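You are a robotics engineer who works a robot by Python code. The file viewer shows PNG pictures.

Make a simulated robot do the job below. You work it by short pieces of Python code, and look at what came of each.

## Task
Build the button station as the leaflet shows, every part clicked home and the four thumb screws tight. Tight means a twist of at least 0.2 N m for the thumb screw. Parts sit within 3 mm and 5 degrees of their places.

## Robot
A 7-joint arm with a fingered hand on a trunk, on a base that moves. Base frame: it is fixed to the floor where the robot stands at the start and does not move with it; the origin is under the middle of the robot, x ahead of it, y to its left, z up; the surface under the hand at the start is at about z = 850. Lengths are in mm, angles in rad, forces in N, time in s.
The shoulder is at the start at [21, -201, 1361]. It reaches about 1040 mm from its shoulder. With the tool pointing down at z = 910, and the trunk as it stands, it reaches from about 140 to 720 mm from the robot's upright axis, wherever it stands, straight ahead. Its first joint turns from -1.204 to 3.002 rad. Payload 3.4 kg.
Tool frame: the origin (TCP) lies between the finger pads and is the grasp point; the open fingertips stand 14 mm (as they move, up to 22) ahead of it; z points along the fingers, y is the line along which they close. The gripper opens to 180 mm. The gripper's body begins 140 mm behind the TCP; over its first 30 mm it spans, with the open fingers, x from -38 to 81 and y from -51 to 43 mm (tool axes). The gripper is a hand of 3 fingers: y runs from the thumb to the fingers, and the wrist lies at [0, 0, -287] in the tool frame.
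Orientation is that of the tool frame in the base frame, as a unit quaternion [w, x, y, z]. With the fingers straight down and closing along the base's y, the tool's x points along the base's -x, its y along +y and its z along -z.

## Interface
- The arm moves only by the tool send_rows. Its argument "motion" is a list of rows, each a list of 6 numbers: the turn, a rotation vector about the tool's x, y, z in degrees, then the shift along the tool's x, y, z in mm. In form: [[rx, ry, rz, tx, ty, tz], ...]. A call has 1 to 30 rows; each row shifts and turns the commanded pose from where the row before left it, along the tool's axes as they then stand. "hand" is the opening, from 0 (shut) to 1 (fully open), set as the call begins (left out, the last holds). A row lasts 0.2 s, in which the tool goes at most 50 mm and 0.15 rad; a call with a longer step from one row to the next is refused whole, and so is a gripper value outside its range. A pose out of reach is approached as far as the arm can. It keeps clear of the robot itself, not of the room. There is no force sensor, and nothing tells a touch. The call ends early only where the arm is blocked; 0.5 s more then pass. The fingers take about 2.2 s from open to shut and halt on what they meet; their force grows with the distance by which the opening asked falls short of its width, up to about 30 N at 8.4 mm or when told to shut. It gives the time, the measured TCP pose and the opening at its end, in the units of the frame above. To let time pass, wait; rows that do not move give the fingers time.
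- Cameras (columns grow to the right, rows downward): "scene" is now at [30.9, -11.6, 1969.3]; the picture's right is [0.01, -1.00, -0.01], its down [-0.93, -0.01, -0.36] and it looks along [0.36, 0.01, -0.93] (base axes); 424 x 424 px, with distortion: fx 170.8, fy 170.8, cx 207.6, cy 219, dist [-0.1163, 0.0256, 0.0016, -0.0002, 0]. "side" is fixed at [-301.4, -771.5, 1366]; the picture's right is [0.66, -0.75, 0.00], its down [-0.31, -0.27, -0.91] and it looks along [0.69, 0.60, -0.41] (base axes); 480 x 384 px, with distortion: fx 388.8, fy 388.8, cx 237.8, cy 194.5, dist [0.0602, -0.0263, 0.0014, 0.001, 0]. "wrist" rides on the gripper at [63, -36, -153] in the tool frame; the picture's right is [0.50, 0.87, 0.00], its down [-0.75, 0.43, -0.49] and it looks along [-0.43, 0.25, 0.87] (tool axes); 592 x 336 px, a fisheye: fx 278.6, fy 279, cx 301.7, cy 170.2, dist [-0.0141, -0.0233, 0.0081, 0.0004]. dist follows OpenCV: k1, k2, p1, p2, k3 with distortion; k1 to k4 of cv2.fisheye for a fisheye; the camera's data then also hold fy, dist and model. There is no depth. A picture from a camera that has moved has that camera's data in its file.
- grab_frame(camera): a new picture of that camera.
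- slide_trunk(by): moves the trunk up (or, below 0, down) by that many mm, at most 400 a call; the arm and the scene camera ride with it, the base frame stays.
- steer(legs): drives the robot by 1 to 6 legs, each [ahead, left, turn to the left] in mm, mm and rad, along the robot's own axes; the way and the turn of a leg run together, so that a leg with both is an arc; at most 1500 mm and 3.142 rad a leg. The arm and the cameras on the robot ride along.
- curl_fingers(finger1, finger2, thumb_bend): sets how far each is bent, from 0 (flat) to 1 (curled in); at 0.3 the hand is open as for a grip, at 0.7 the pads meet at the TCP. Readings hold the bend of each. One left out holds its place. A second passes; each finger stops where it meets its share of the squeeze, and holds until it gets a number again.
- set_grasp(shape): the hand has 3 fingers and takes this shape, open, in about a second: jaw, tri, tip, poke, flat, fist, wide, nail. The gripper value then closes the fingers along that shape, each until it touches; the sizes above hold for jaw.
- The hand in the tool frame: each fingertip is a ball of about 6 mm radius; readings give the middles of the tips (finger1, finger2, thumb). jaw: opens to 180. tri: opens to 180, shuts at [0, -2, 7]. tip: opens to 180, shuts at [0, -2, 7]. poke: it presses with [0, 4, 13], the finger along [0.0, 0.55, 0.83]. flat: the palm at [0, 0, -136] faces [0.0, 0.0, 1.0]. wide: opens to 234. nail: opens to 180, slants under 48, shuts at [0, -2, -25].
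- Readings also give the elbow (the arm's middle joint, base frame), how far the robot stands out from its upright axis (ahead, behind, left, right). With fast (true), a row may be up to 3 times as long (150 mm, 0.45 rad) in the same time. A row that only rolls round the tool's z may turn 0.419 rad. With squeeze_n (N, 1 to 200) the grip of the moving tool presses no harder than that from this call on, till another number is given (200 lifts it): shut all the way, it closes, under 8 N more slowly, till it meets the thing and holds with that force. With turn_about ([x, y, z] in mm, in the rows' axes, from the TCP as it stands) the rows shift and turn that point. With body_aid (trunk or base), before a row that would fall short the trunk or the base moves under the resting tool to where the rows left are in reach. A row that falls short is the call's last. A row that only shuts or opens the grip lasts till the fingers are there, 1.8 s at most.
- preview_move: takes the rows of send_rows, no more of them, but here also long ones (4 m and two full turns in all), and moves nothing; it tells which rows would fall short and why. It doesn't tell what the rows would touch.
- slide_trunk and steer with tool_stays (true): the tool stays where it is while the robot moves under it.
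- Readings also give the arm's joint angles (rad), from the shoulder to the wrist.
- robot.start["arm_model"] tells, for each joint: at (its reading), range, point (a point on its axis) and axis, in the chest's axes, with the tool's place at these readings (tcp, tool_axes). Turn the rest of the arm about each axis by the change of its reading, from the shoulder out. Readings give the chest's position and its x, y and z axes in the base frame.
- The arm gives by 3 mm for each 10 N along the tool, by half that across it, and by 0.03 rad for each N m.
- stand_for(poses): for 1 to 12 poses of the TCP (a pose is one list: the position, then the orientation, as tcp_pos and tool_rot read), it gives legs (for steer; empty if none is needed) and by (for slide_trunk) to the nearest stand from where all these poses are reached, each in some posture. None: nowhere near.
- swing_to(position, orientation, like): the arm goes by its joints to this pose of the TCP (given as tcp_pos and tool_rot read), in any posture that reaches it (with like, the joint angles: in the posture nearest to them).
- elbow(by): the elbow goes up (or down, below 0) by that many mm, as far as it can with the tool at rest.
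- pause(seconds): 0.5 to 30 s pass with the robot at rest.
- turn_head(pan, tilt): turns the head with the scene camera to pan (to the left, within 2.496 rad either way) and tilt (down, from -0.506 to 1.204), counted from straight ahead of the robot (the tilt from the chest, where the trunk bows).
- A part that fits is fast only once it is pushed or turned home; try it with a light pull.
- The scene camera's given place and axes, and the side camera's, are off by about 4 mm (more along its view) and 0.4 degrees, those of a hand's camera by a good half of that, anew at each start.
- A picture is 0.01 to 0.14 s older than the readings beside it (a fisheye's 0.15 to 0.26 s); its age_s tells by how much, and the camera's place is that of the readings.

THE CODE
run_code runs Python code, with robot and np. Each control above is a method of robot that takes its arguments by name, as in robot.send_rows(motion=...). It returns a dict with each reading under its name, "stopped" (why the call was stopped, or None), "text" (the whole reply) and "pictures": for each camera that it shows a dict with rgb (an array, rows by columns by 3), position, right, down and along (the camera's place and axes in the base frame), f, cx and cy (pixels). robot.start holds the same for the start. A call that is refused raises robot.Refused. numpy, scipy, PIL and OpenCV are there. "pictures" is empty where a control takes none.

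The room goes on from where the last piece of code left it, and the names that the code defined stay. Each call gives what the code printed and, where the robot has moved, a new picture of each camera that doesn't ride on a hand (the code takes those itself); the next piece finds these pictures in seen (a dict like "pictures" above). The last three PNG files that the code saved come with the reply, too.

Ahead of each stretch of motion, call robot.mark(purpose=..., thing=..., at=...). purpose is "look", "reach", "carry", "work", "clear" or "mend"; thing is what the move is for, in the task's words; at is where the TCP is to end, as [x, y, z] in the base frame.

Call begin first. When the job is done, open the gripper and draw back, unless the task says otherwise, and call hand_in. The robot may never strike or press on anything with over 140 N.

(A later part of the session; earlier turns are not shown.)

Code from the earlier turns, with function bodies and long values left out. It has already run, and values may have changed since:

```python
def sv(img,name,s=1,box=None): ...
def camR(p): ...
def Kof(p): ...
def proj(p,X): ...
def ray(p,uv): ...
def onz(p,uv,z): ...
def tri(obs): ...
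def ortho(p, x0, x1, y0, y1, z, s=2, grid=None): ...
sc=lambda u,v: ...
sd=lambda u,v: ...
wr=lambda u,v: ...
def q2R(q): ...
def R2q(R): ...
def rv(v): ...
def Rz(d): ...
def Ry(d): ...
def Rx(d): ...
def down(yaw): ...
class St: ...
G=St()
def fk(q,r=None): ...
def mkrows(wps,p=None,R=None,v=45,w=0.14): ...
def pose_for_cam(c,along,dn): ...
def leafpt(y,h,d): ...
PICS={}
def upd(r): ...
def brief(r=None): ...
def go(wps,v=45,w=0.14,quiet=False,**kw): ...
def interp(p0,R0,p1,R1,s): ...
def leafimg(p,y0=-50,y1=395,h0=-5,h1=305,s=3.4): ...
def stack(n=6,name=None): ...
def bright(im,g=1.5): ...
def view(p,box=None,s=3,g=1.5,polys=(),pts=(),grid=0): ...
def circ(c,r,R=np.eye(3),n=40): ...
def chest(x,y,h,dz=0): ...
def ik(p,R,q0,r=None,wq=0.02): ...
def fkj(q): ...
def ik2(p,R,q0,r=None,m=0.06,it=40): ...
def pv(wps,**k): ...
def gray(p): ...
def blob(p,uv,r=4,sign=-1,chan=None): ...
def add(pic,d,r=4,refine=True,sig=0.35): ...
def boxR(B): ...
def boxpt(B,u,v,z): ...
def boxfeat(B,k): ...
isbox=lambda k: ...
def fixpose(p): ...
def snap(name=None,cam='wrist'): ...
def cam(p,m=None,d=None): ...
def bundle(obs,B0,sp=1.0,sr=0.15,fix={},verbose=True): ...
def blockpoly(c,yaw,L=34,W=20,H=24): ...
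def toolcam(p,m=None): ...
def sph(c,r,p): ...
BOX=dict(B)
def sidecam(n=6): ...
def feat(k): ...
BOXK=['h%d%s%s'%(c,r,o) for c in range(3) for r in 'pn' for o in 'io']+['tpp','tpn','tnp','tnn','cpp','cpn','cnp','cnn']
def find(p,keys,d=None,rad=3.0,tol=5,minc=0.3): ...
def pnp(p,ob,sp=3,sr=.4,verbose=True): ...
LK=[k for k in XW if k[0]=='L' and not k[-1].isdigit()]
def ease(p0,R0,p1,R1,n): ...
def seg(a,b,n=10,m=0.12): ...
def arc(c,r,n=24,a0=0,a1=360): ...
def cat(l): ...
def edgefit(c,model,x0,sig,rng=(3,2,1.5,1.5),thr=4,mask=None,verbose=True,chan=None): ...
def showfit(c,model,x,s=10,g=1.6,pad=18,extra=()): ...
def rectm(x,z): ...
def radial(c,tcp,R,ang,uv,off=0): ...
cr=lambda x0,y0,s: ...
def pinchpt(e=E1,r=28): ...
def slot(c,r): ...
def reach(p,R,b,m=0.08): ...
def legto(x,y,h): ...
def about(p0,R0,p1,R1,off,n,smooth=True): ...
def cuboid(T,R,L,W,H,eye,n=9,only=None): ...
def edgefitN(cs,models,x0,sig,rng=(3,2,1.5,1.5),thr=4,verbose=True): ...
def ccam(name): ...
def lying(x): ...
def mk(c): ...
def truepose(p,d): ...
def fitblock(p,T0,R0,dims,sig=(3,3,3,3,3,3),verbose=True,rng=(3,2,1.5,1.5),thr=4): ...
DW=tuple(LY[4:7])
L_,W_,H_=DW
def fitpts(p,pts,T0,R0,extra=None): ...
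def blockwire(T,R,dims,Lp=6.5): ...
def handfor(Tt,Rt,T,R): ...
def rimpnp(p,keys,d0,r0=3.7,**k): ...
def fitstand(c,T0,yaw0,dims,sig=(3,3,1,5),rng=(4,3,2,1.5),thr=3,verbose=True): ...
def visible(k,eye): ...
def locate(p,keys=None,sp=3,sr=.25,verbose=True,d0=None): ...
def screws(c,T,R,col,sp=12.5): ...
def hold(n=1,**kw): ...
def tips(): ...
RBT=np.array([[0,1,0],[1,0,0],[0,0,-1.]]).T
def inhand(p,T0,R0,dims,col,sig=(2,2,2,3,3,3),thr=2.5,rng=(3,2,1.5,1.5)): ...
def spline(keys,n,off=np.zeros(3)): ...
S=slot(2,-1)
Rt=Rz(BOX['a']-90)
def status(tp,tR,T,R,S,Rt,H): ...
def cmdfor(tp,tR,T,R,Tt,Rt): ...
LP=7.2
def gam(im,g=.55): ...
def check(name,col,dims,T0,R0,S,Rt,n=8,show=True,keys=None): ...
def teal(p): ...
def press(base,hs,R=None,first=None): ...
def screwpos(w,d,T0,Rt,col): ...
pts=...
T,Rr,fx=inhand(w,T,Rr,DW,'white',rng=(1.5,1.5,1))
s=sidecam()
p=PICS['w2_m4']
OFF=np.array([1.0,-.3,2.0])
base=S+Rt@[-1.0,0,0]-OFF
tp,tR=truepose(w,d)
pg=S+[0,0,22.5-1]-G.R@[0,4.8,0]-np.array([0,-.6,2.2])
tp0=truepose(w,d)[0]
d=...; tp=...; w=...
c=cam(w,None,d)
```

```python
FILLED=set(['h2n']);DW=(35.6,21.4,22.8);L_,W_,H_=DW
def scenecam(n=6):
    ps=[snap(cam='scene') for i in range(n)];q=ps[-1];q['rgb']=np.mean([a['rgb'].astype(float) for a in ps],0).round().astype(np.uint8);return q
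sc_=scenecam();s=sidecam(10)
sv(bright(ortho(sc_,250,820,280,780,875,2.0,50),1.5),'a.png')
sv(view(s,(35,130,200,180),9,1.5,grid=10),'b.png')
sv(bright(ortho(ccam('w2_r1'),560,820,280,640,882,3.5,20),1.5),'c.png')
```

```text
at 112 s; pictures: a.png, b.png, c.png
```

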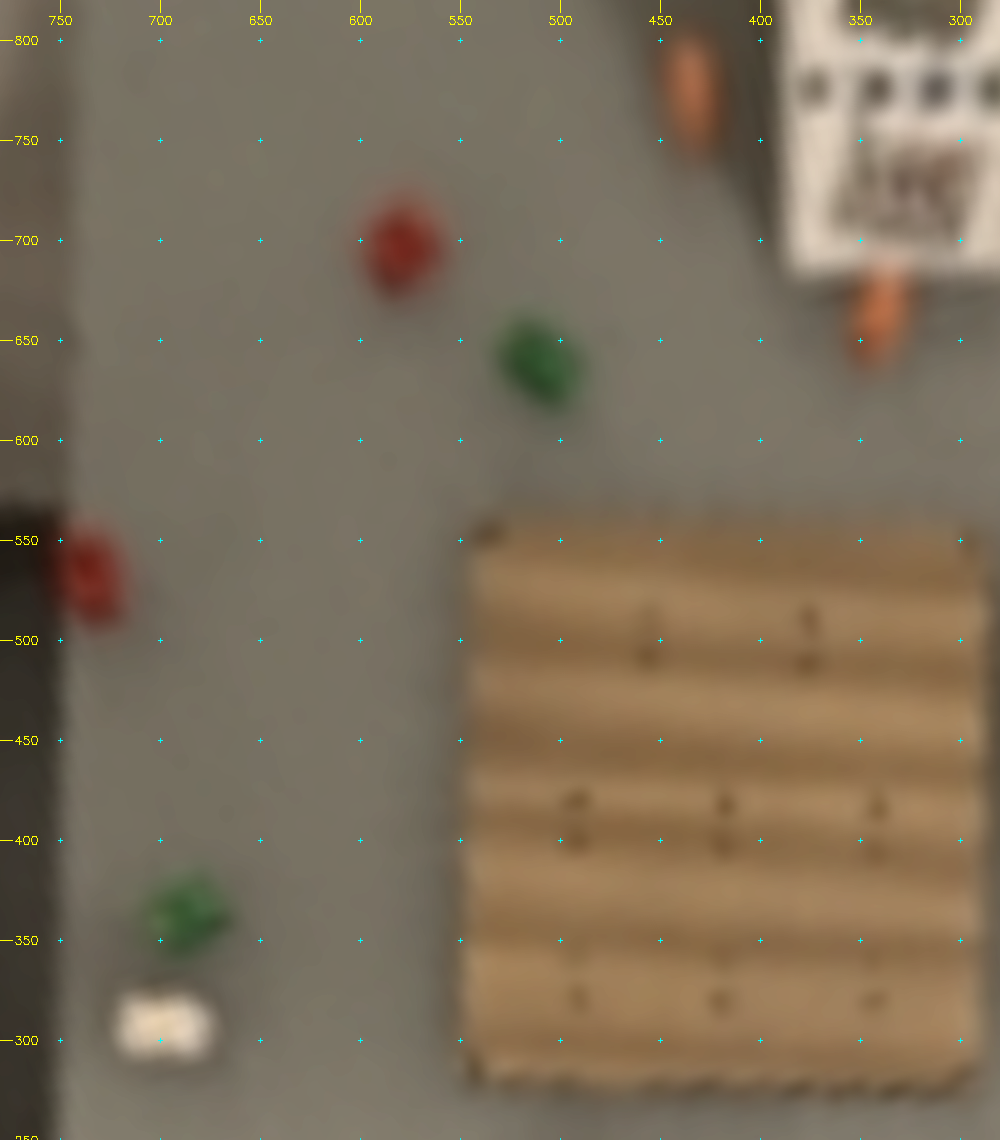

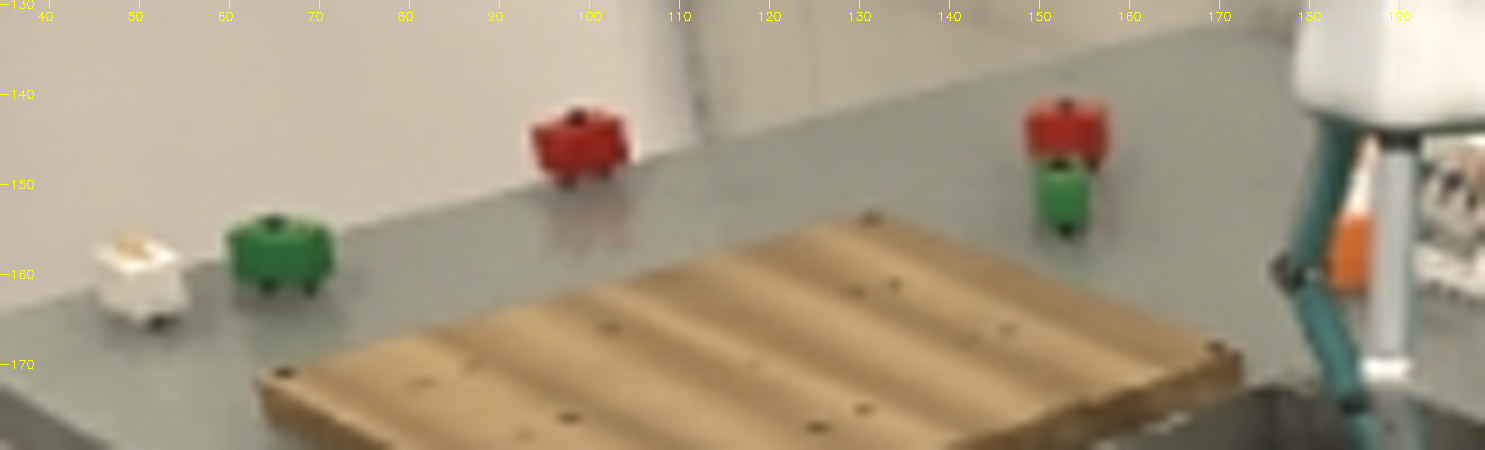

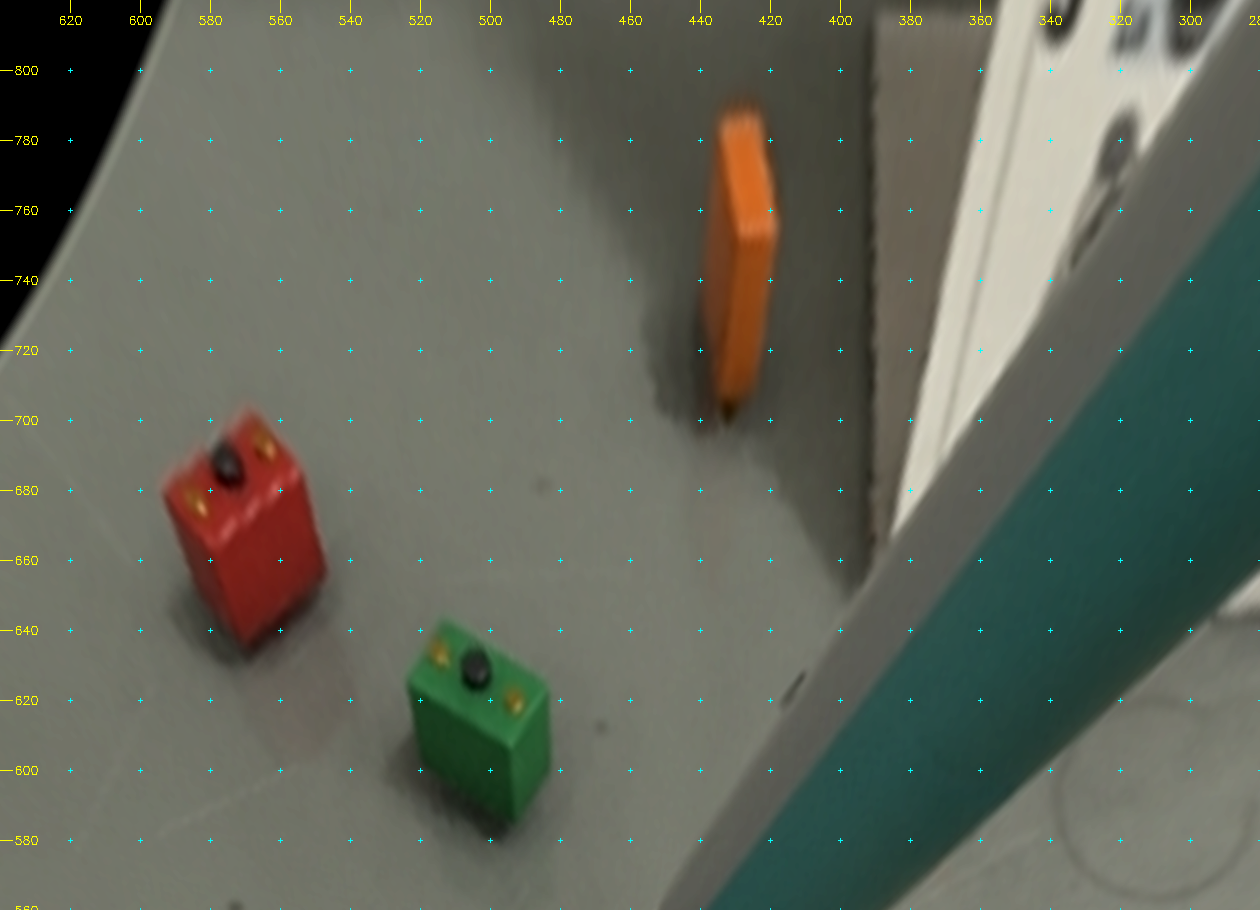

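```python
sc=scenecam(); sd=sidecam(); w=stack(6,'now')
print(type(sc), sc.keys() if isinstance(sc,dict) else None)
def up(img,s): 
    import cv2
    return cv2.resize(img,None,fx=s,fy=s,interpolation=cv2.INTER_CUBIC)
from PIL import Image
def save(img,name):
    Image.fromarray(np.clip(img,0,255).astype(np.uint8)).save(name)
save(up(sc['rgb'],2.5),'sc.png'); save(up(sd['rgb'],2),'sd.png'); save(up(w['rgb'],2),'w.png')
import os; print(os.getcwd())
```

```text
<class 'dict'> dict_keys(['position', 'right', 'down', 'along', 'f', 'cx', 'cy', 'fy', 'dist', 'model', 'age_s', 'rgb'])
/workdir/runs/start0
at 112 s; pictures: sc.png, sd.png, w.png
```

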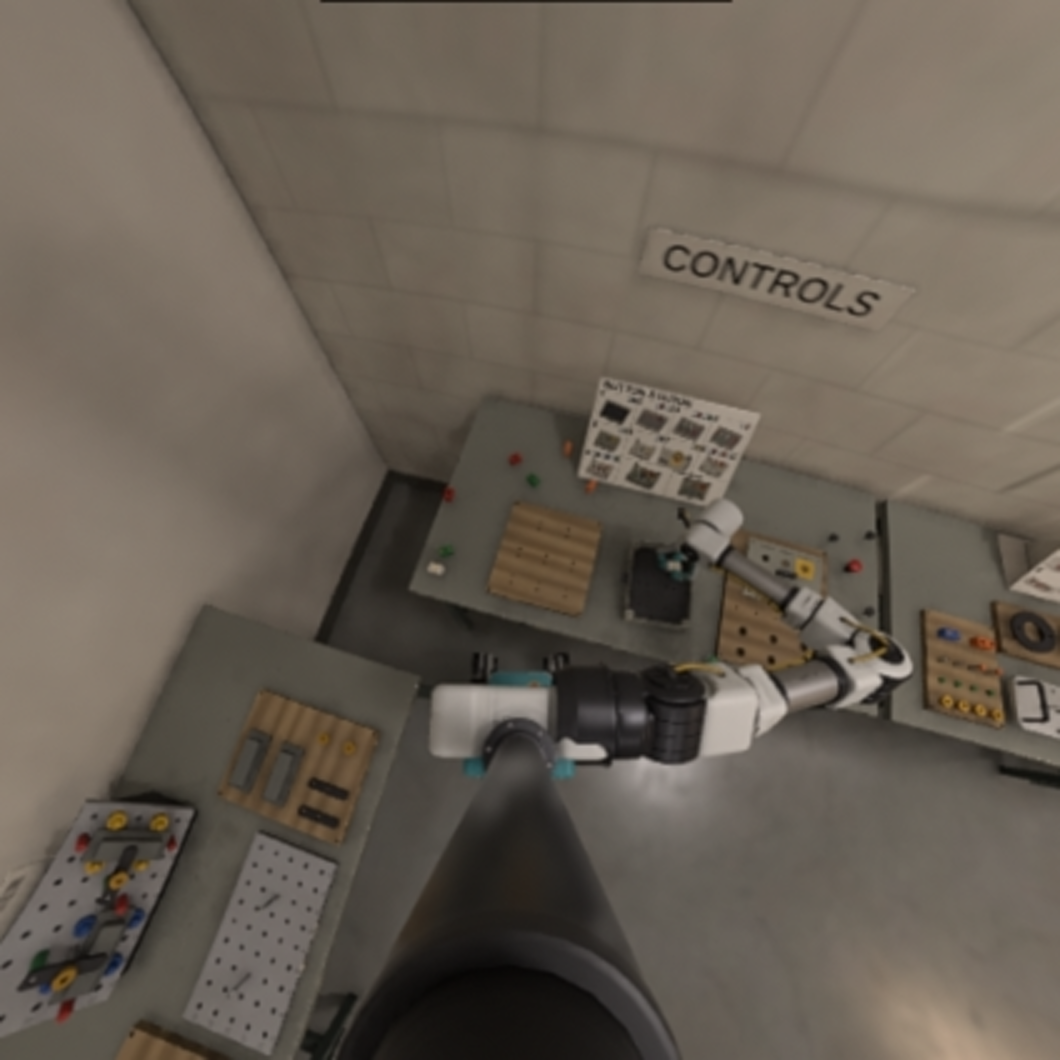

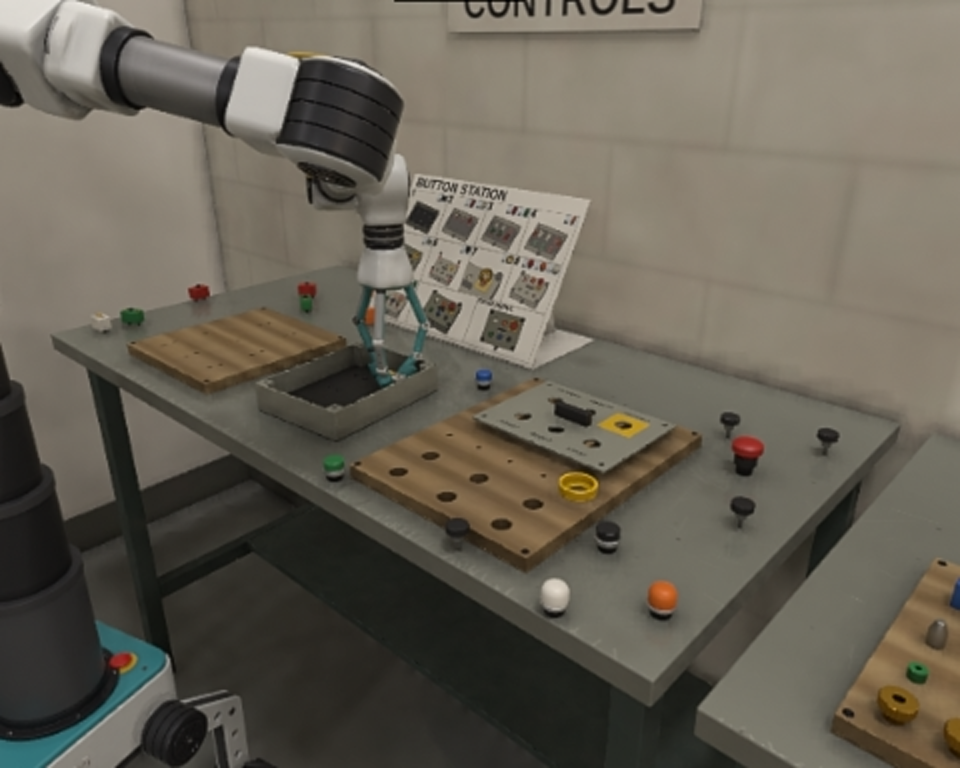

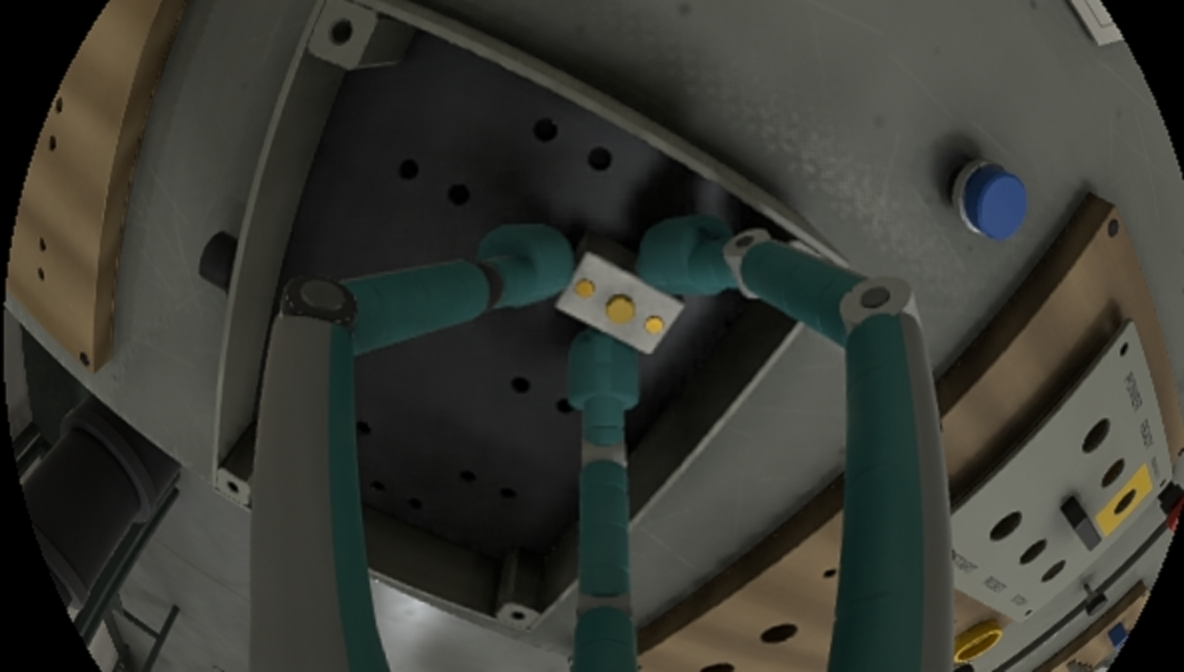

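```python
FILLED.add('h2n')
print([k for k in BOXK]); print(LK if 'LK' in globals() else None)
# scene estimate of the remaining left parts
for nm,uv in dict(white1=(435/2.5,568/2.5),green1=(446/2.5,551/2.5),red1=(449/2.5,494/2.5),red2=(515/2.5,459/2.5),green2=(532/2.5,481/2.5),or1=(591/2.5,487/2.5),or2=(568/2.5,448/2.5)).items():
    print(nm, onz(sc,np.array(uv)-0.3,872).round(1))
p0=G.p.copy(); R0=G.R.copy()
keys=[(p0+[0,0,0],R0),(p0+[0,3,45],R0),(np.array([420,260,965.]),down(-125)),(np.array([350,540,960.]),down(-45)),(np.array([298,692+4,924.]),down(0))]
wp=spline(keys,28)
print(len(wp)); 
for p,R in [(x[0],x[1]) for x in wp]: print(p.round(0), round(np.degrees(np.arctan2(R[1,1],R[0,1]))-90,1))
pv(wp)
```

```text
['h0pi', 'h0po', 'h0ni', 'h0no', 'h1pi', 'h1po', 'h1ni', 'h1no', 'h2pi', 'h2po', 'h2ni', 'h2no', 'tpp', 'tpn', 'tnp', 'tnn', 'cpp', 'cpn', 'cnp', 'cnn']
['La', 'Lb', 'Lc', 'Ld', 'Le', 'Lf', 'Lg', 'Lh', 'Li', 'Lj']
white1 [307.5 700.2 872. ]
green1 [362.2 686.5 872. ]
red1 [533.4 734.4 872. ]
red2 [696.7 578.8 872. ]
green2 [635.5 510.7 872. ]
or1 [660.  338.5 872. ]
or2 [776.1 432.4 872. ]
28
[460.  73. 900.] -175.9
[460.  74. 915.] -175.9
[460.  75. 930.] -175.9
[460.  77. 938.] -173.5
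[458.  86. 944.] -168.0
[455. 103. 950.] -161.7
[449. 128. 955.] -154.9
[443. 160. 959.] -147.6
[434. 196. 963.] -139.8
[426. 233. 965.] -131.6
[418. 267. 965.] -122.9
[411. 300. 965.] -113.4
[403. 334. 965.] -103.8
[395. 369. 964.] -94.0
[386. 404. 964.] -84.2
[377. 439. 963.] -74.6
[369. 472. 962.] -65.1
[360. 504. 961.] -55.8
[352. 534. 960.] -46.8
[344. 562. 958.] -39.0
[336. 587. 955.] -31.9
[328. 611. 950.] -25.2
[321. 632. 944.] -19.1
[315. 650. 939.] -13.7
[309. 666. 934.] -9.0
[304. 679. 930.] -5.1
[301. 689. 926.] -2.1
[298. 696. 924.] 0.0
Traceback (most recent call last):
  File "code72", line 12, in <module>
    pv(wp)
    ~~^^^^
  File "code11", line 3, in pv
    rows,p,R=mkrows(wps,**k); t=robot.preview_move(motion=rows)['text']; print(len(rows),t); return t
                                ~~~~~~~~~~~~~~~~~~^^^^^^^^^^^^^
Refused: the rows must be a list of 1 to 30 entries
at 112 s; pictures: none, as the robot has not moved
```

```python
from scipy.spatial.transform import Rotation as Rot, Slerp
from scipy.interpolate import PchipInterpolator
def flow(keys,vmax=47,wmax=0.145,r0=2.5,r1=3.5,off=None):
    """keys [(pos,R)] incl. start; smooth path resampled to rows with speed ramps"""
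    off=np.zeros(3) if off is None else np.array(off,float)
    P=np.array([np.array(k[0],float)+k[1]@off for k in keys]); Rs=[k[1] for k in keys]
    # cumulative rotation vectors (unwrapped) relative to the first
    seg=[Rot.from_matrix(Rs[i+1]@Rs[i].T).as_rotvec() for i in range(len(keys)-1)]
    L=np.array([max(np.linalg.norm(P[i+1]-P[i])/vmax,np.linalg.norm(seg[i])/wmax,1e-3) for i in range(len(keys)-1)])
    t=np.r_[0,np.cumsum(np.sqrt(L))]
    ts=np.linspace(0,t[-1],600)
    Pd=PchipInterpolator(t,P)(ts)
    ang=np.r_[0,np.cumsum([np.linalg.norm(s)+1e-9 for s in seg])]
    ad=np.clip(PchipInterpolator(t,ang)(ts),0,ang[-1])
    Rd=Slerp(ang,Rot.from_matrix(np.array(Rs)))(ad).as_matrix()
    Td=Pd-Rd@off
    ds=np.maximum(np.linalg.norm(np.diff(Td,axis=0),axis=1)/vmax,np.diff(ad)/wmax)
    Sx=np.r_[0,np.cumsum(ds+1e-12)]; tot=Sx[-1]
    N=max(2,int(np.ceil(tot+(r0+r1)/2)))
    tt=np.linspace(0,N,2000); vv=np.minimum(1,np.minimum(tt/r0,(N-tt)/r1)); ss=np.r_[0,np.cumsum((vv[1:]+vv[:-1])/2)]; ss*=tot/ss[-1]
    out=[]
    for i in range(1,N+1):
        s=np.interp(i,tt,ss); u=np.interp(s,Sx,np.arange(len(Sx))); j=min(int(u),len(Sx)-2); f=u-j
        a=np.clip(ad[j]*(1-f)+ad[j+1]*f,0,ang[-1])
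        out.append((Td[j]*(1-f)+Td[j+1]*f, Slerp(ang,Rot.from_matrix(np.array(Rs)))(a).as_matrix()))
    out[-1]=(np.array(keys[-1][0],float),keys[-1][1])
    return out
def yawof(R): return (np.degrees(np.arctan2(R[1,1],R[0,1]))-90+180)%360-180
def show(wp):
    for x in wp: print(x[0].round(0), round(yawof(x[1]),1), round(np.degrees(np.arccos(-x[1][2,2])),1))
def run(wp,settle=1,**kw):
    wp=list(wp)+[wp[-1]]*0
    rows=[]; p=G.p.copy(); R=G.R.copy()
    for q,Q in [(x[0],x[1]) for x in wp]:
        rows.append(list(np.degrees(Rot.from_matrix(R.T@Q).as_rotvec()))+list(R.T@(np.array(q)-p))); p=np.array(q,float); R=Q
    return rows
# check how the existing row maker treats a row that both turns and shifts
tst=[(G.p+[10,20,30],down(-170))]
print(mkrows(tst,v=50,w=0.15)[0], run(tst))
keys=[(p0,R0),(p0+[0,2,42],R0),(np.array([425,240,962.]),down(-120)),(np.array([345,560,955.]),down(-38)),(np.array([298,692+4,924.]),down(0))]
wp=flow(keys); print(len(wp)); show(wp)
pv(wp,v=50,w=0.15)
```

```text
[[3.623963065709204e-15, -7.12020342954276e-15, -5.949898788306649, 11.387601676479346, -19.243765953104003, -29.999999999999954]] [[np.float64(3.623963065709204e-15), np.float64(-7.12020342954276e-15), np.float64(-5.949898788306649), np.float64(11.387601676479346), np.float64(-19.243765953104003), np.float64(-29.999999999999954)]]
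26
code73:31: RuntimeWarning: invalid value encountered in arccos
  for x in wp: print(x[0].round(0), round(yawof(x[1]),1), round(np.degrees(np.arccos(-x[1][2,2])),1))
[460.  73. 899.] -175.9 nan
[460.  74. 926.] -175.9 nan
[456.  94. 945.] -169.7 nan
[452. 116. 950.] -161.7 nan
[447. 139. 954.] -153.7 nan
[442. 162. 957.] -145.7 nan
[437. 185. 960.] -137.7 nan
[432. 209. 961.] -129.7 nan
[426. 234. 962.] -121.8 0.0
[420. 261. 962.] -113.8 0.0
[414. 290. 962.] -105.8 nan
[406. 321. 961.] -97.8 0.0
[399. 352. 961.] -89.8 nan
[391. 385. 960.] -81.8 0.0
[383. 417. 960.] -73.9 0.0
[375. 450. 959.] -65.9 0.0
[367. 482. 958.] -57.9 0.0
[358. 514. 957.] -49.9 0.0
[349. 545. 956.] -41.9 nan
[340. 575. 954.] -33.9 0.0
[331. 604. 950.] -25.9 nan
[322. 633. 944.] -18.0 0.0
[312. 661. 937.] -10.3 0.0
[304. 681. 930.] -4.6 nan
[300. 692. 926.] -1.1 0.0
[298. 696. 924.] 0.0 0.0
26 every row is in reach
fingertips at the last pose, as now bent (base frame): [[285.0, 706.0, 918.0], [316.0, 705.0, 918.0], [301.0, 679.0, 918.0]]
at 112 s; pictures: scene, side
```

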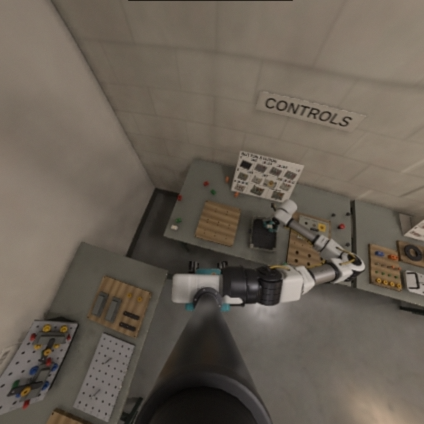

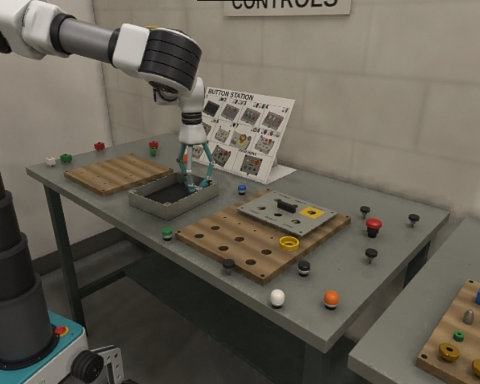

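```python
def show(wp):
    for x in wp: print(x[0].round(0), round(yawof(x[1]),1), round(np.degrees(np.arccos(np.clip(-x[1][2,2],-1,1))),1))
def mv(wp,settle=1,**kw):
    wp=list(wp)+[wp[-1]]*settle
    return go(wp,v=50,w=0.15,**kw)
robot.mark(purpose='clear',thing='white block',at=[460,75,935])
hold(1,hand=33/180,squeeze_n=7)
robot.mark(purpose='reach',thing='second white block',at=[298,687,882])
keys=[(p0,R0),(p0+[0,2,42],R0),(np.array([425,240,962.]),down(-120)),(np.array([345,555,955.]),down(-38)),(np.array([298,687,924.]),down(0))]
mv(flow(keys))
w=stack(6,'w1_hover'); save(up(w['rgb'],2),'w.png'); brief()
```

```text
t 119.5 stop None tcp [302.1 688.6 923.6] err [ 4.1  1.6 -0.4] rot err deg [-0.   -0.   -0.34] w 33.2 q [ 1.17 -0.06 -1.62  1.74  1.17 -1.62  0.48]
t 119.5 stop None tcp [302.1 688.6 923.6] err [ 4.1  1.6 -0.4] rot err deg [-0.   -0.   -0.34] w 33.2 q [ 1.17 -0.06 -1.62  1.74  1.17 -1.62  0.48]
at 119 s; pictures: scene, side, w.png
```

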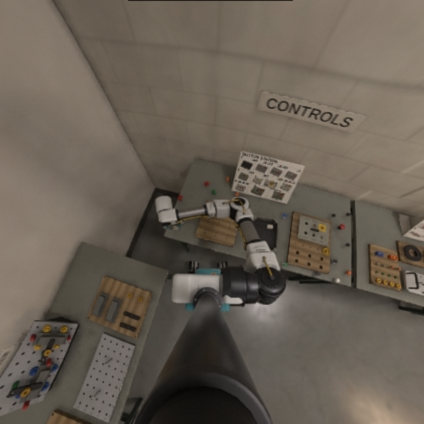

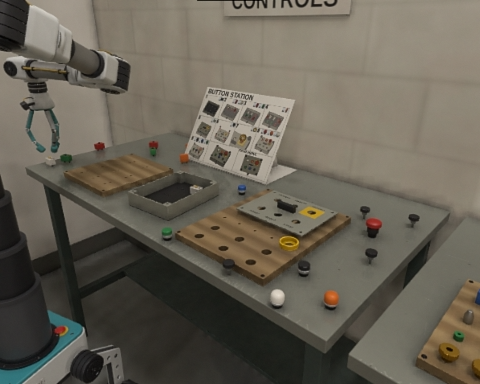

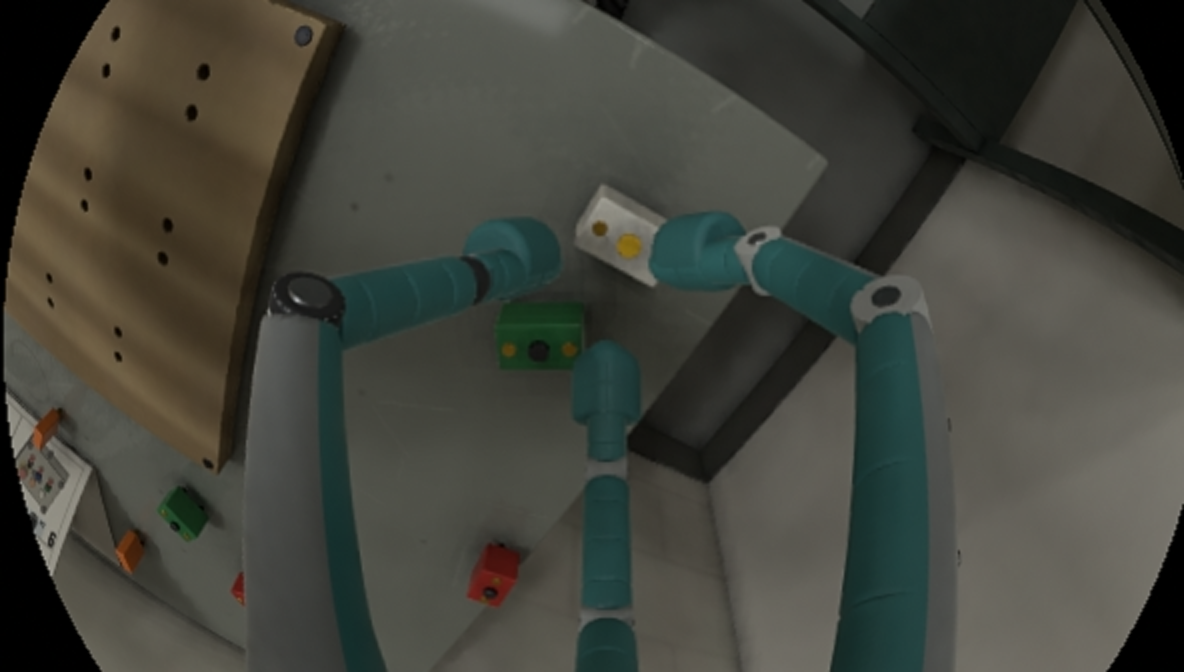

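```python
d=locate(w,keys=LK); print(d); tp,tR=truepose(w,d); print(tp,yawof(tR),tR.round(4))
c=cam(w,None,d)
for nm,uv in dict(w_s1=(600,229),w_c=(628,245),g_s1=(509,350),g_c=(539,351),g_s2=(570,350),r_c=(490,594),g2_c=(175,526)).items():
    print(nm, onz(c,np.array(uv)/2-0.25,883 if '_s' in nm else 885.3).round(1))
r=fitstand(c,np.array([298,692,882.]),90,DW); print(r)
```

```text
loc d [-2.96 -3.68  1.46 -0.26  0.14 -0.23] sd [0.55 0.52 0.94 0.18 0.13 0.11] n 8 med 0.09 []
[-2.96 -3.68  1.46 -0.26  0.14 -0.23]
[299.29 684.67 925.85] -0.5066755086388639 [[-1.    0.01 -0.  ]
 [ 0.01  1.   -0.  ]
 [ 0.   -0.   -1.  ]]
w_s1 [291.9 678.4 883. ]
w_c [291.6 690.  885.3]
g_s1 [355.2 670.9 883. ]
g_c [348.1 681.6 885.3]
g_s2 [342.7 692.9 883. ]
r_c [518.  728.5 885.3]
g2_c [622.6 504.3 885.3]
fit [296.82 690.25 881.81  89.14] sd [0.22 0.12 0.76 0.49] n 35 med|e| 0.19
(array([296.82, 690.25, 881.81]), np.float64(89.1393605514613), ({'position': array([ 236.51,  649.36, 1079.17]), 'right': array([-0.49,  0.87, -0.  ]), 'down': array([0.76, 0.43, 0.49]), 'along': array([ 0.43,  0.24, -0.87]), 'f': 278.6, 'cx': 301.7, 'cy': 170.2, 'fy': 279.0, 'dist': array([-0.01, -0.02,  0.01,  0.  ]), 'model': 'fisheye', 'age_s': 0.258, 'rgb': array([[[1, 0, 0],
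        [0, 0, 0],
        [0, 0, 0],
        ...,
        [1, 1, 0],
        [0, 0, 0],
        [0, 0, 0]],

       [[1, 0, 0],
        [0, 0, 0],
        [0, 0, 0],
        ...,
        [0, 0, 0],
        [0, 0, 0],
        [0, 0, 0]],

       [[1, 0, 0],
        [0, 0, 0],
        [1, 0, 0],
        ...,
        [0, 0, 0],
        [0, 1, 1],
        [0, 0, 0]],

       ...,

       [[0, 0, 0],
        [0, 1, 0],
        [0, 1, 0],
        ...,
        [0, 0, 0],
        [0, 0, 0],
        [0, 1, 0]],

       [[0, 0, 0],
        [0, 0, 1],
        [0, 0, 0],
        ...,
        [0, 0, 0],
        [0, 0, 0],
        [0, 0, 0]],

       [[0, 0, 0],
        [0, 0, 0],
        [0, 0, 0],
        ...,
        [0, 0, 0],
        [0, 0, 0],
        [0, 0, 0]]], shape=(336, 592, 3), dtype=uint8), 'R': array([[-1.,  0.,  0.],
       [ 0.,  1.,  0.],
       [-0.,  0., -1.]]), 'tcp': array([302.25, 688.35, 924.38]), 'tips': array([[ 19.7,  11.4,   6.9],
       [-19.6,  11.6,   6.9],
       [  0. , -21. ,   6.8]]), 'cmd': (array([298., 687., 924.]), array([[-1.,  0.,  0.],
       [-0.,  1.,  0.],
       [ 0., -0., -1.]]))}, <function fitstand.<locals>.<lambda> at 0x7f41d2591f80>, array([296.82, 690.25, 881.81,  89.14])))
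at 119 s; pictures: none, as the robot has not moved
```

```python
def wire(T,yaw,dims=DW): return blockwire(np.array(T,float),Rz(yaw),dims)
A=view(c,(270,80,350,155),s=9,g=1.3,polys=wire([296.8,690.2,881.8],89.1))
B=view(c,(270,80,350,155),s=9,g=1.3,polys=wire([291.7,690.6,882],90))
print(type(A))
save(np.hstack([np.array(A),np.array(B)]),'a.png')
```

```text
<class 'numpy.ndarray'>
at 119 s; pictures: a.png
```

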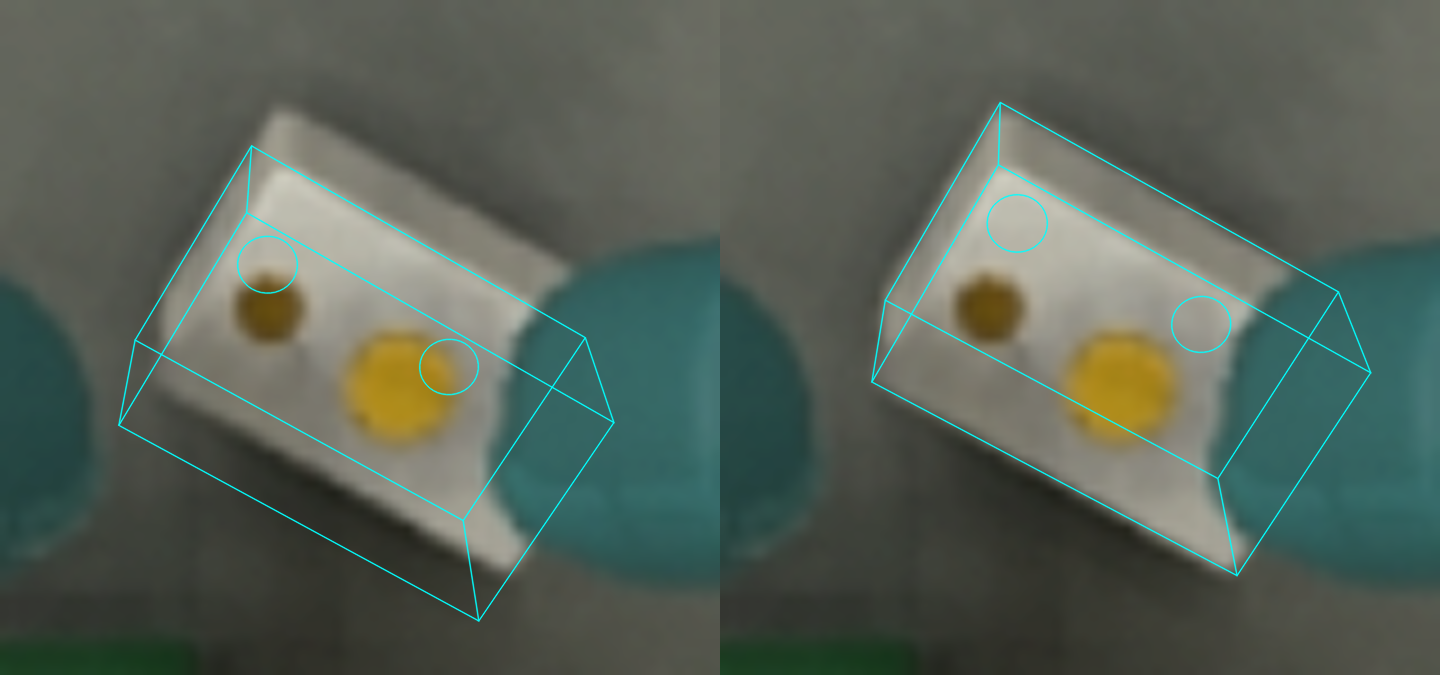

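```python
def fs(c,T,yaw,**k):
    r=fitstand(c,np.array(T,float),yaw,DW,rng=(1.5,1.2,1),**k); return r[0],r[1]
T1,y1=fs(c,[291.7,690.6,882],90)
Tg,yg=fs(c,[348.5,681.7,882],119.6)
PART={'green1':(Tg,yg),'red1':(np.array([518,728.5,882.]),15),'green2':(np.array([622.6,504.3,882.]),55)}
off=tp-G.p; print(off)
Rg=down(y1-90+0.4)
tgt=T1-4.8*Rg[:,1]; tgt[2]=882.5
pre=tgt-np.array([1.0,-1.5,2.2])+[0,0,16]
mv(flow([(G.p,G.R),((G.p+pre)/2*[0,0,1]+pre*[1,1,0]+[0.5,0,0],Rg),(pre,Rg)],vmax=12,r0=1,r1=1.5))
w=stack(6,'w1_pre'); d=locate(w,keys=LK); tp,tR=truepose(w,d); c=cam(w,None,d); print(tp,yawof(tR),tp-G.p)
T1b,y1b=fs(c,T1,y1); print('block in tool',tR.T@(T1b-tp))
save(view(c,(220,60,400,230),s=5,g=1.3,polys=wire(T1b,y1b)),'a.png')
```

```text
fit [291.79 690.49 882.04  89.62] sd [0.21 0.1  0.73 0.4 ] n 49 med|e| 0.21
fit [350.8  682.35 877.99 118.94] sd [0.33 0.11 0.6  0.44] n 56 med|e| 0.22
[ 1.29 -2.33  1.85]
t 120.7 stop None tcp [294.8 687.9 897.6] err [4.01 0.71 1.3 ] rot err deg [-0.11 -0.   -0.36] w 33.2 q [ 1.14 -0.07 -1.66  1.72  1.13 -1.58  0.47]
loc d [-2.61 -3.58  2.3  -0.15 -0.05 -0.03] sd [0.71 0.67 1.11 0.18 0.16 0.14] n 6 med 0.11 []
[292.11 684.59 899.91] -0.3664769037059443 [ 1.32 -2.6   3.61]
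fit [292.39 690.24 881.08  89.51] sd [0.16 0.1  0.4  0.33] n 50 med|e| 0.15
block in tool [-0.25  5.71 18.81]
at 121 s; pictures: scene, side, a.png
```

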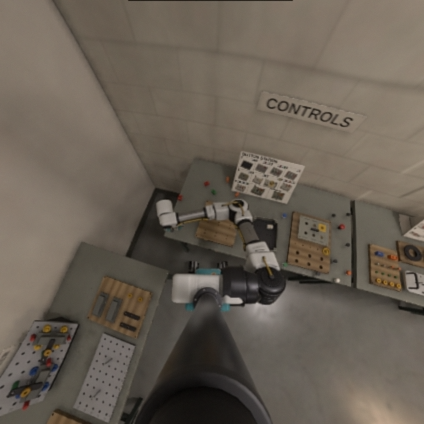

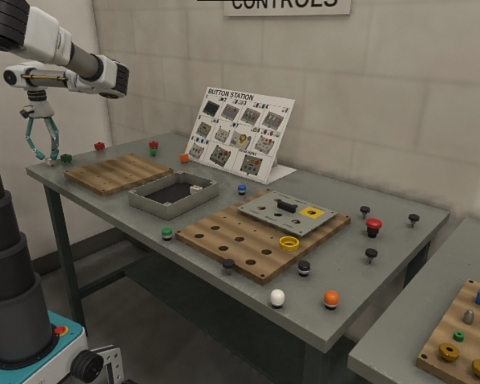

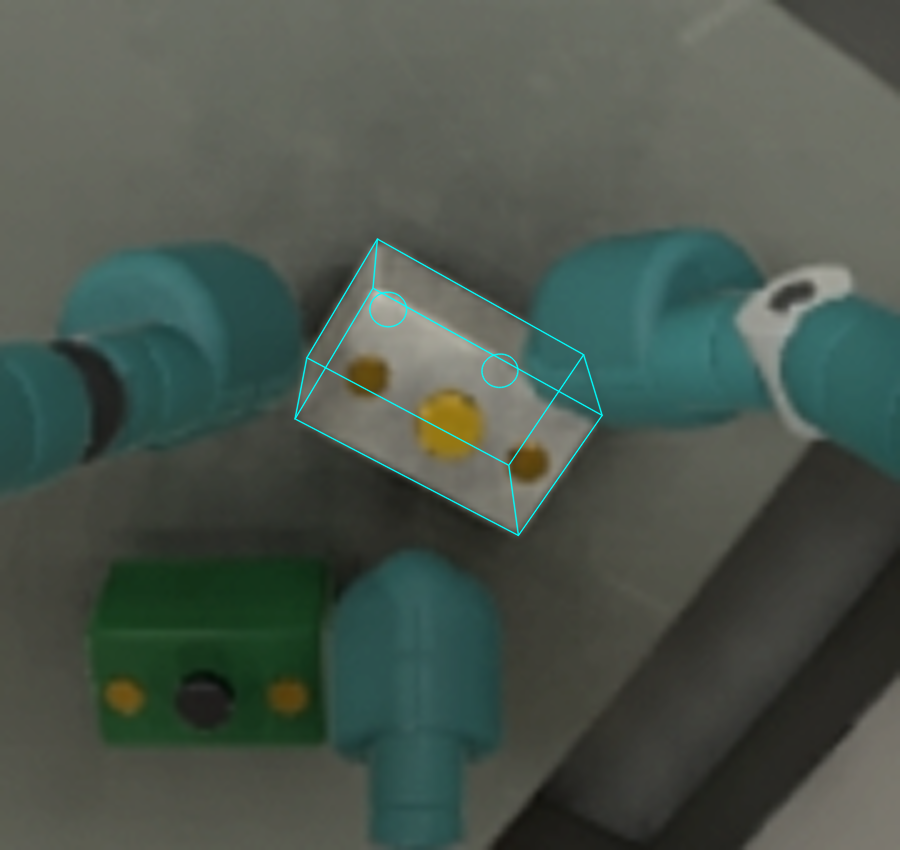

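```python
q=G.p+tR@np.array([-0.25,0.9,18.0])
mv(flow([(G.p,G.R),(q,G.R)],vmax=9,r0=1,r1=1.5),settle=0)
hold(1,hand=19/180,squeeze_n=7); print(tips()); brief()
w=stack(6,'w1_grip')
T0=np.array([0,4.8,0.5])
r=inhand(w,T0,RBT,DW,'white'); print(r[0],Rot.from_matrix(RBT.T@r[1]).as_rotvec(degrees=True))
save(view(toolcam(w),(220,60,400,230),s=5,g=1.3,polys=blockwire(r[0],r[1],DW)),'a.png')
```

```text
t 122.0 stop None tcp [294.5 689.8 881. ] err [3.47 1.77 2.7 ] rot err deg [-0.   -0.   -0.36] w 33.2 q [ 1.11 -0.07 -1.68  1.68  1.11 -1.56  0.46]
t 123.0 w 25.0 tips [[14.1, 7.4, 7.3], [-15.8, 9.5, 7.2], [0.3, -17.4, 6.2]]
None
t 123.0 stop None tcp [294.  689.8 880.6] err [2.97 1.77 2.3 ] rot err deg [-0.   -0.   -0.36] w 25.0 q [ 1.11 -0.07 -1.68  1.68  1.11 -1.56  0.46]
fit [-1.71  1.1  -0.89  1.66  0.54 -2.94] sd [0.16 0.11 0.35 0.41 0.38 0.29] n 56 med|e| 0.15
screws: scale 0.989 T [-1.49  5.63 -2.05] yaw -0.73
T [-1.71  5.9  -0.39] rot [ 1.66  0.54 -2.94] pins mid [-0.86  5.65 28.9 ]
[-1.71  5.9  -0.39] [ 1.66  0.54 -2.94]
at 123 s; pictures: scene, side, a.png
```

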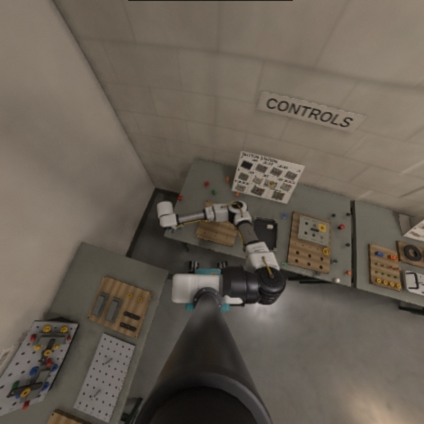

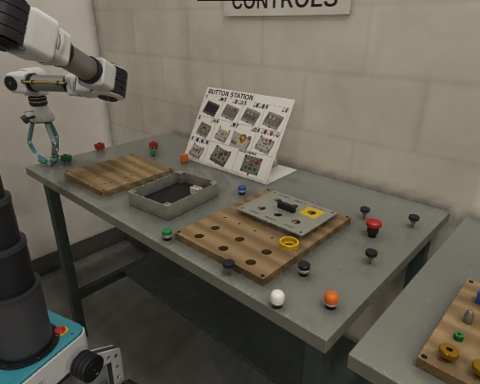

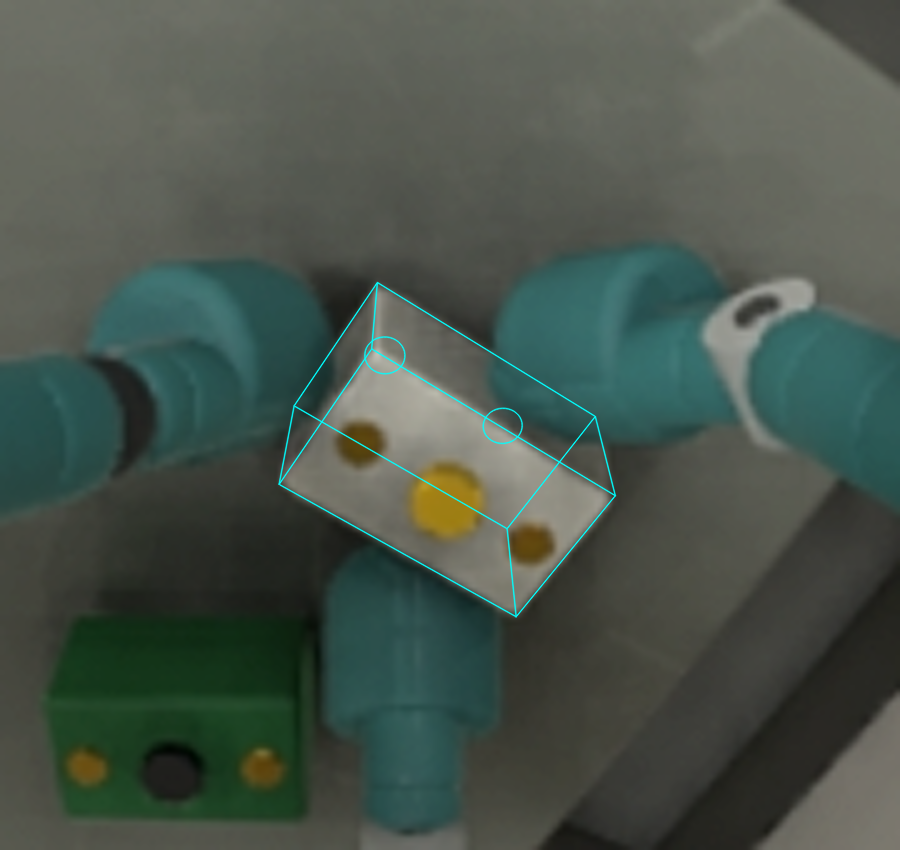

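```python
S=slot(1,-1); Rt=Rz(BOX['a']-90); print(S)
Tin,Rin=r[0],r[1]
Rh=down(BOX['a']-180)
hov=S+[0,0,22.8+7.2+9]-Rh@np.array([Tin[0],Tin[1],Tin[2]])-OFF
print(hov)
robot.mark(purpose='carry',thing='second white block',at=list(map(float,hov-[0,0,10])))
p0=G.p.copy();R0=G.R.copy()
keys=[(p0,R0),(p0+[0,-1,48],R0),(np.array([335,540,962.]),down(-45)),(np.array([390,200,962.]),down(-140)),(hov+[0,1,48],Rh),(hov,Rh)]
wp=flow(keys,r1=4); print(len(wp)); show(wp[-9:]); show(wp[:4])
```

```text
[402.51  63.3  861.81]
[402.81  69.61 898.42]
27
[388. 215. 962.] -135.7 0.0
[392. 186. 962.] -143.8 0.0
[395. 157. 961.] -152.0 0.0
[398. 128. 959.] -160.1 0.0
[400.  99. 956.] -168.3 0.0
[403.  73. 949.] -175.4 0.0
[403.  70. 921.] -175.9 0.0
[403.  70. 904.] -175.9 0.0
[403.  70. 898.] -175.9 0.0
[291. 688. 888.] 0.0 0.0
[291. 688. 915.] 0.0 0.0
[297. 669. 941.] -5.4 0.0
[305. 643. 950.] -13.5 0.0
at 123 s; pictures: none, as the robot has not moved
```

```python
wp=flow(keys,r1=6); print(len(wp))
mv(wp)
print(tips())
res=check('w1_c1','white',DW,Tin,Rin,S,Rt); print(type(res))
```

```text
28
t 129.1 stop None tcp [401.8  68.8 898.5] err [-1.01 -0.81  0.08] rot err deg [-0.11 -0.   -0.15] w 26.2 q [ 0.7   1.54 -1.27  2.34  1.13 -1.2   2.63]
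t 129.1 w 26.2 tips [[15.2, 9.4, 6.3], [-14.8, 9.8, 5.8], [0.3, -15.5, 5.8]]
None
loc d [ 0.64 -0.52  3.19  0.19 -0.13 -0.24] sd [0.12 0.13 0.2  0.16 0.12 0.05] n 8 med 0.23 []
pic - cmd [ 0.09 -0.95  2.82]
fit [ 0.87 -1.31 -2.13 -1.03 -8.05  5.04] sd [0.25 0.28 0.72 0.43 0.86 0.53] n 27 med|e| 0.13
screws: scale 1.0433 T [-3.59  9.38  3.59] yaw 0.41
T [-0.84  4.59 -2.52] rot [ 0.44 -7.55  2.  ] pins mid [-0.55  8.44 26.53]
pins - holes [ 0.41 -3.22 12.23] tilt [-7.58 -1.01  1.63] top above floor 41.96
<class 'tuple'>
at 129 s; pictures: scene, side, a.png
```

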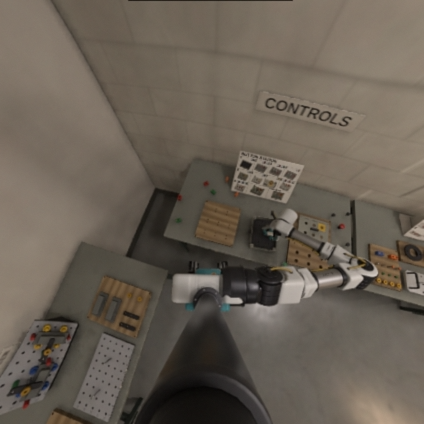

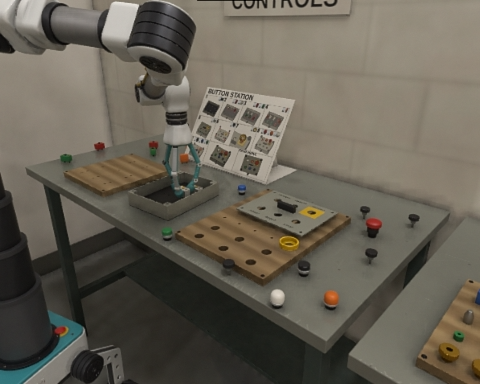

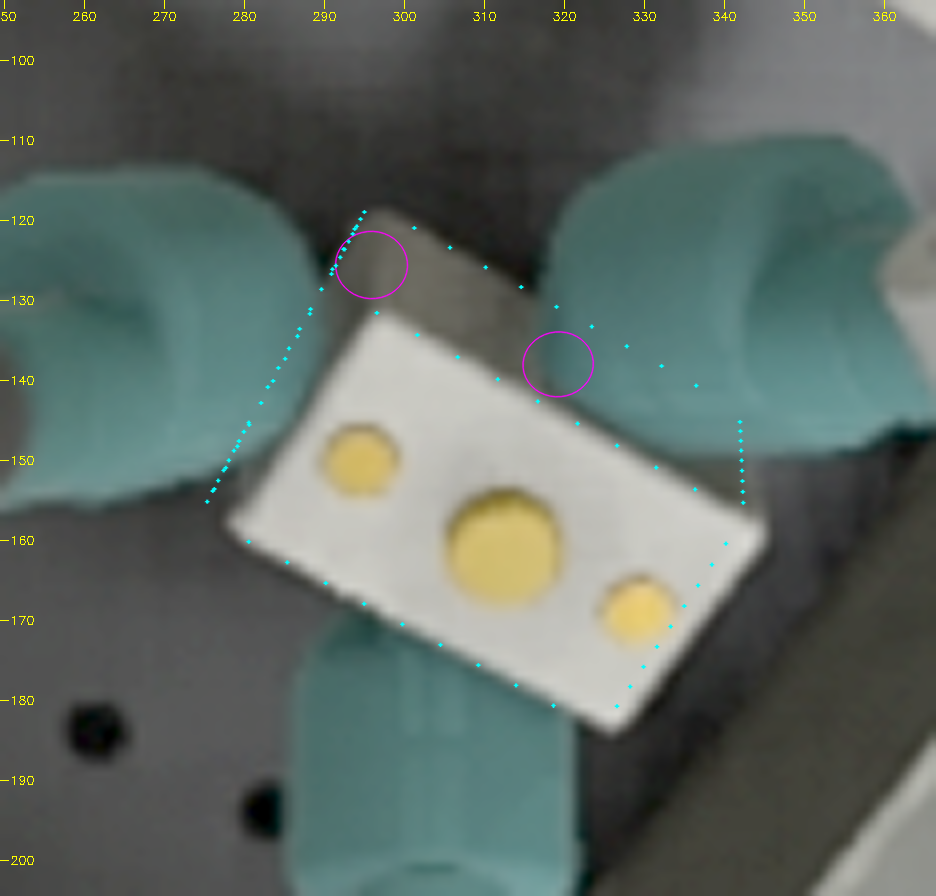

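```python
w=PICS['w1_c1']
pts=[(296.3,131.3),(345.8,158.5),(326.3,184.3),(277.3,157.7),(296.5,118.3)]
tc=toolcam(w)
from scipy.optimize import least_squares
def blockpts(T,R,dims=DW):
    L,W,H=dims
    return {(a,b,c_):T+R@np.array([a*L/2,b*W/2,-c_*H]) for a in(-1,1) for b in(-1,1) for c_ in(0,1)}
bp=blockpts(np.array([0,7,0.]),RBT)
for k,v in bp.items(): print(k,proj(tc,v).round(1))
print(RBT)
```

```text
(-1, -1, 0) [[278.3 156.4]]
(-1, -1, 1) [[280.8 141.6]]
(-1, 1, 0) [[295.3 128. ]]
(-1, 1, 1) [[296.1 115.9]]
(1, -1, 0) [[327.1 181.1]]
(1, -1, 1) [[324.6 164.4]]
(1, 1, 0) [[345.6 155.4]]
(1, 1, 1) [[340.9 140.7]]
[[ 0.  1.  0.]
 [ 1.  0.  0.]
 [ 0.  0. -1.]]
at 129 s; pictures: none, as the robot has not moved
```

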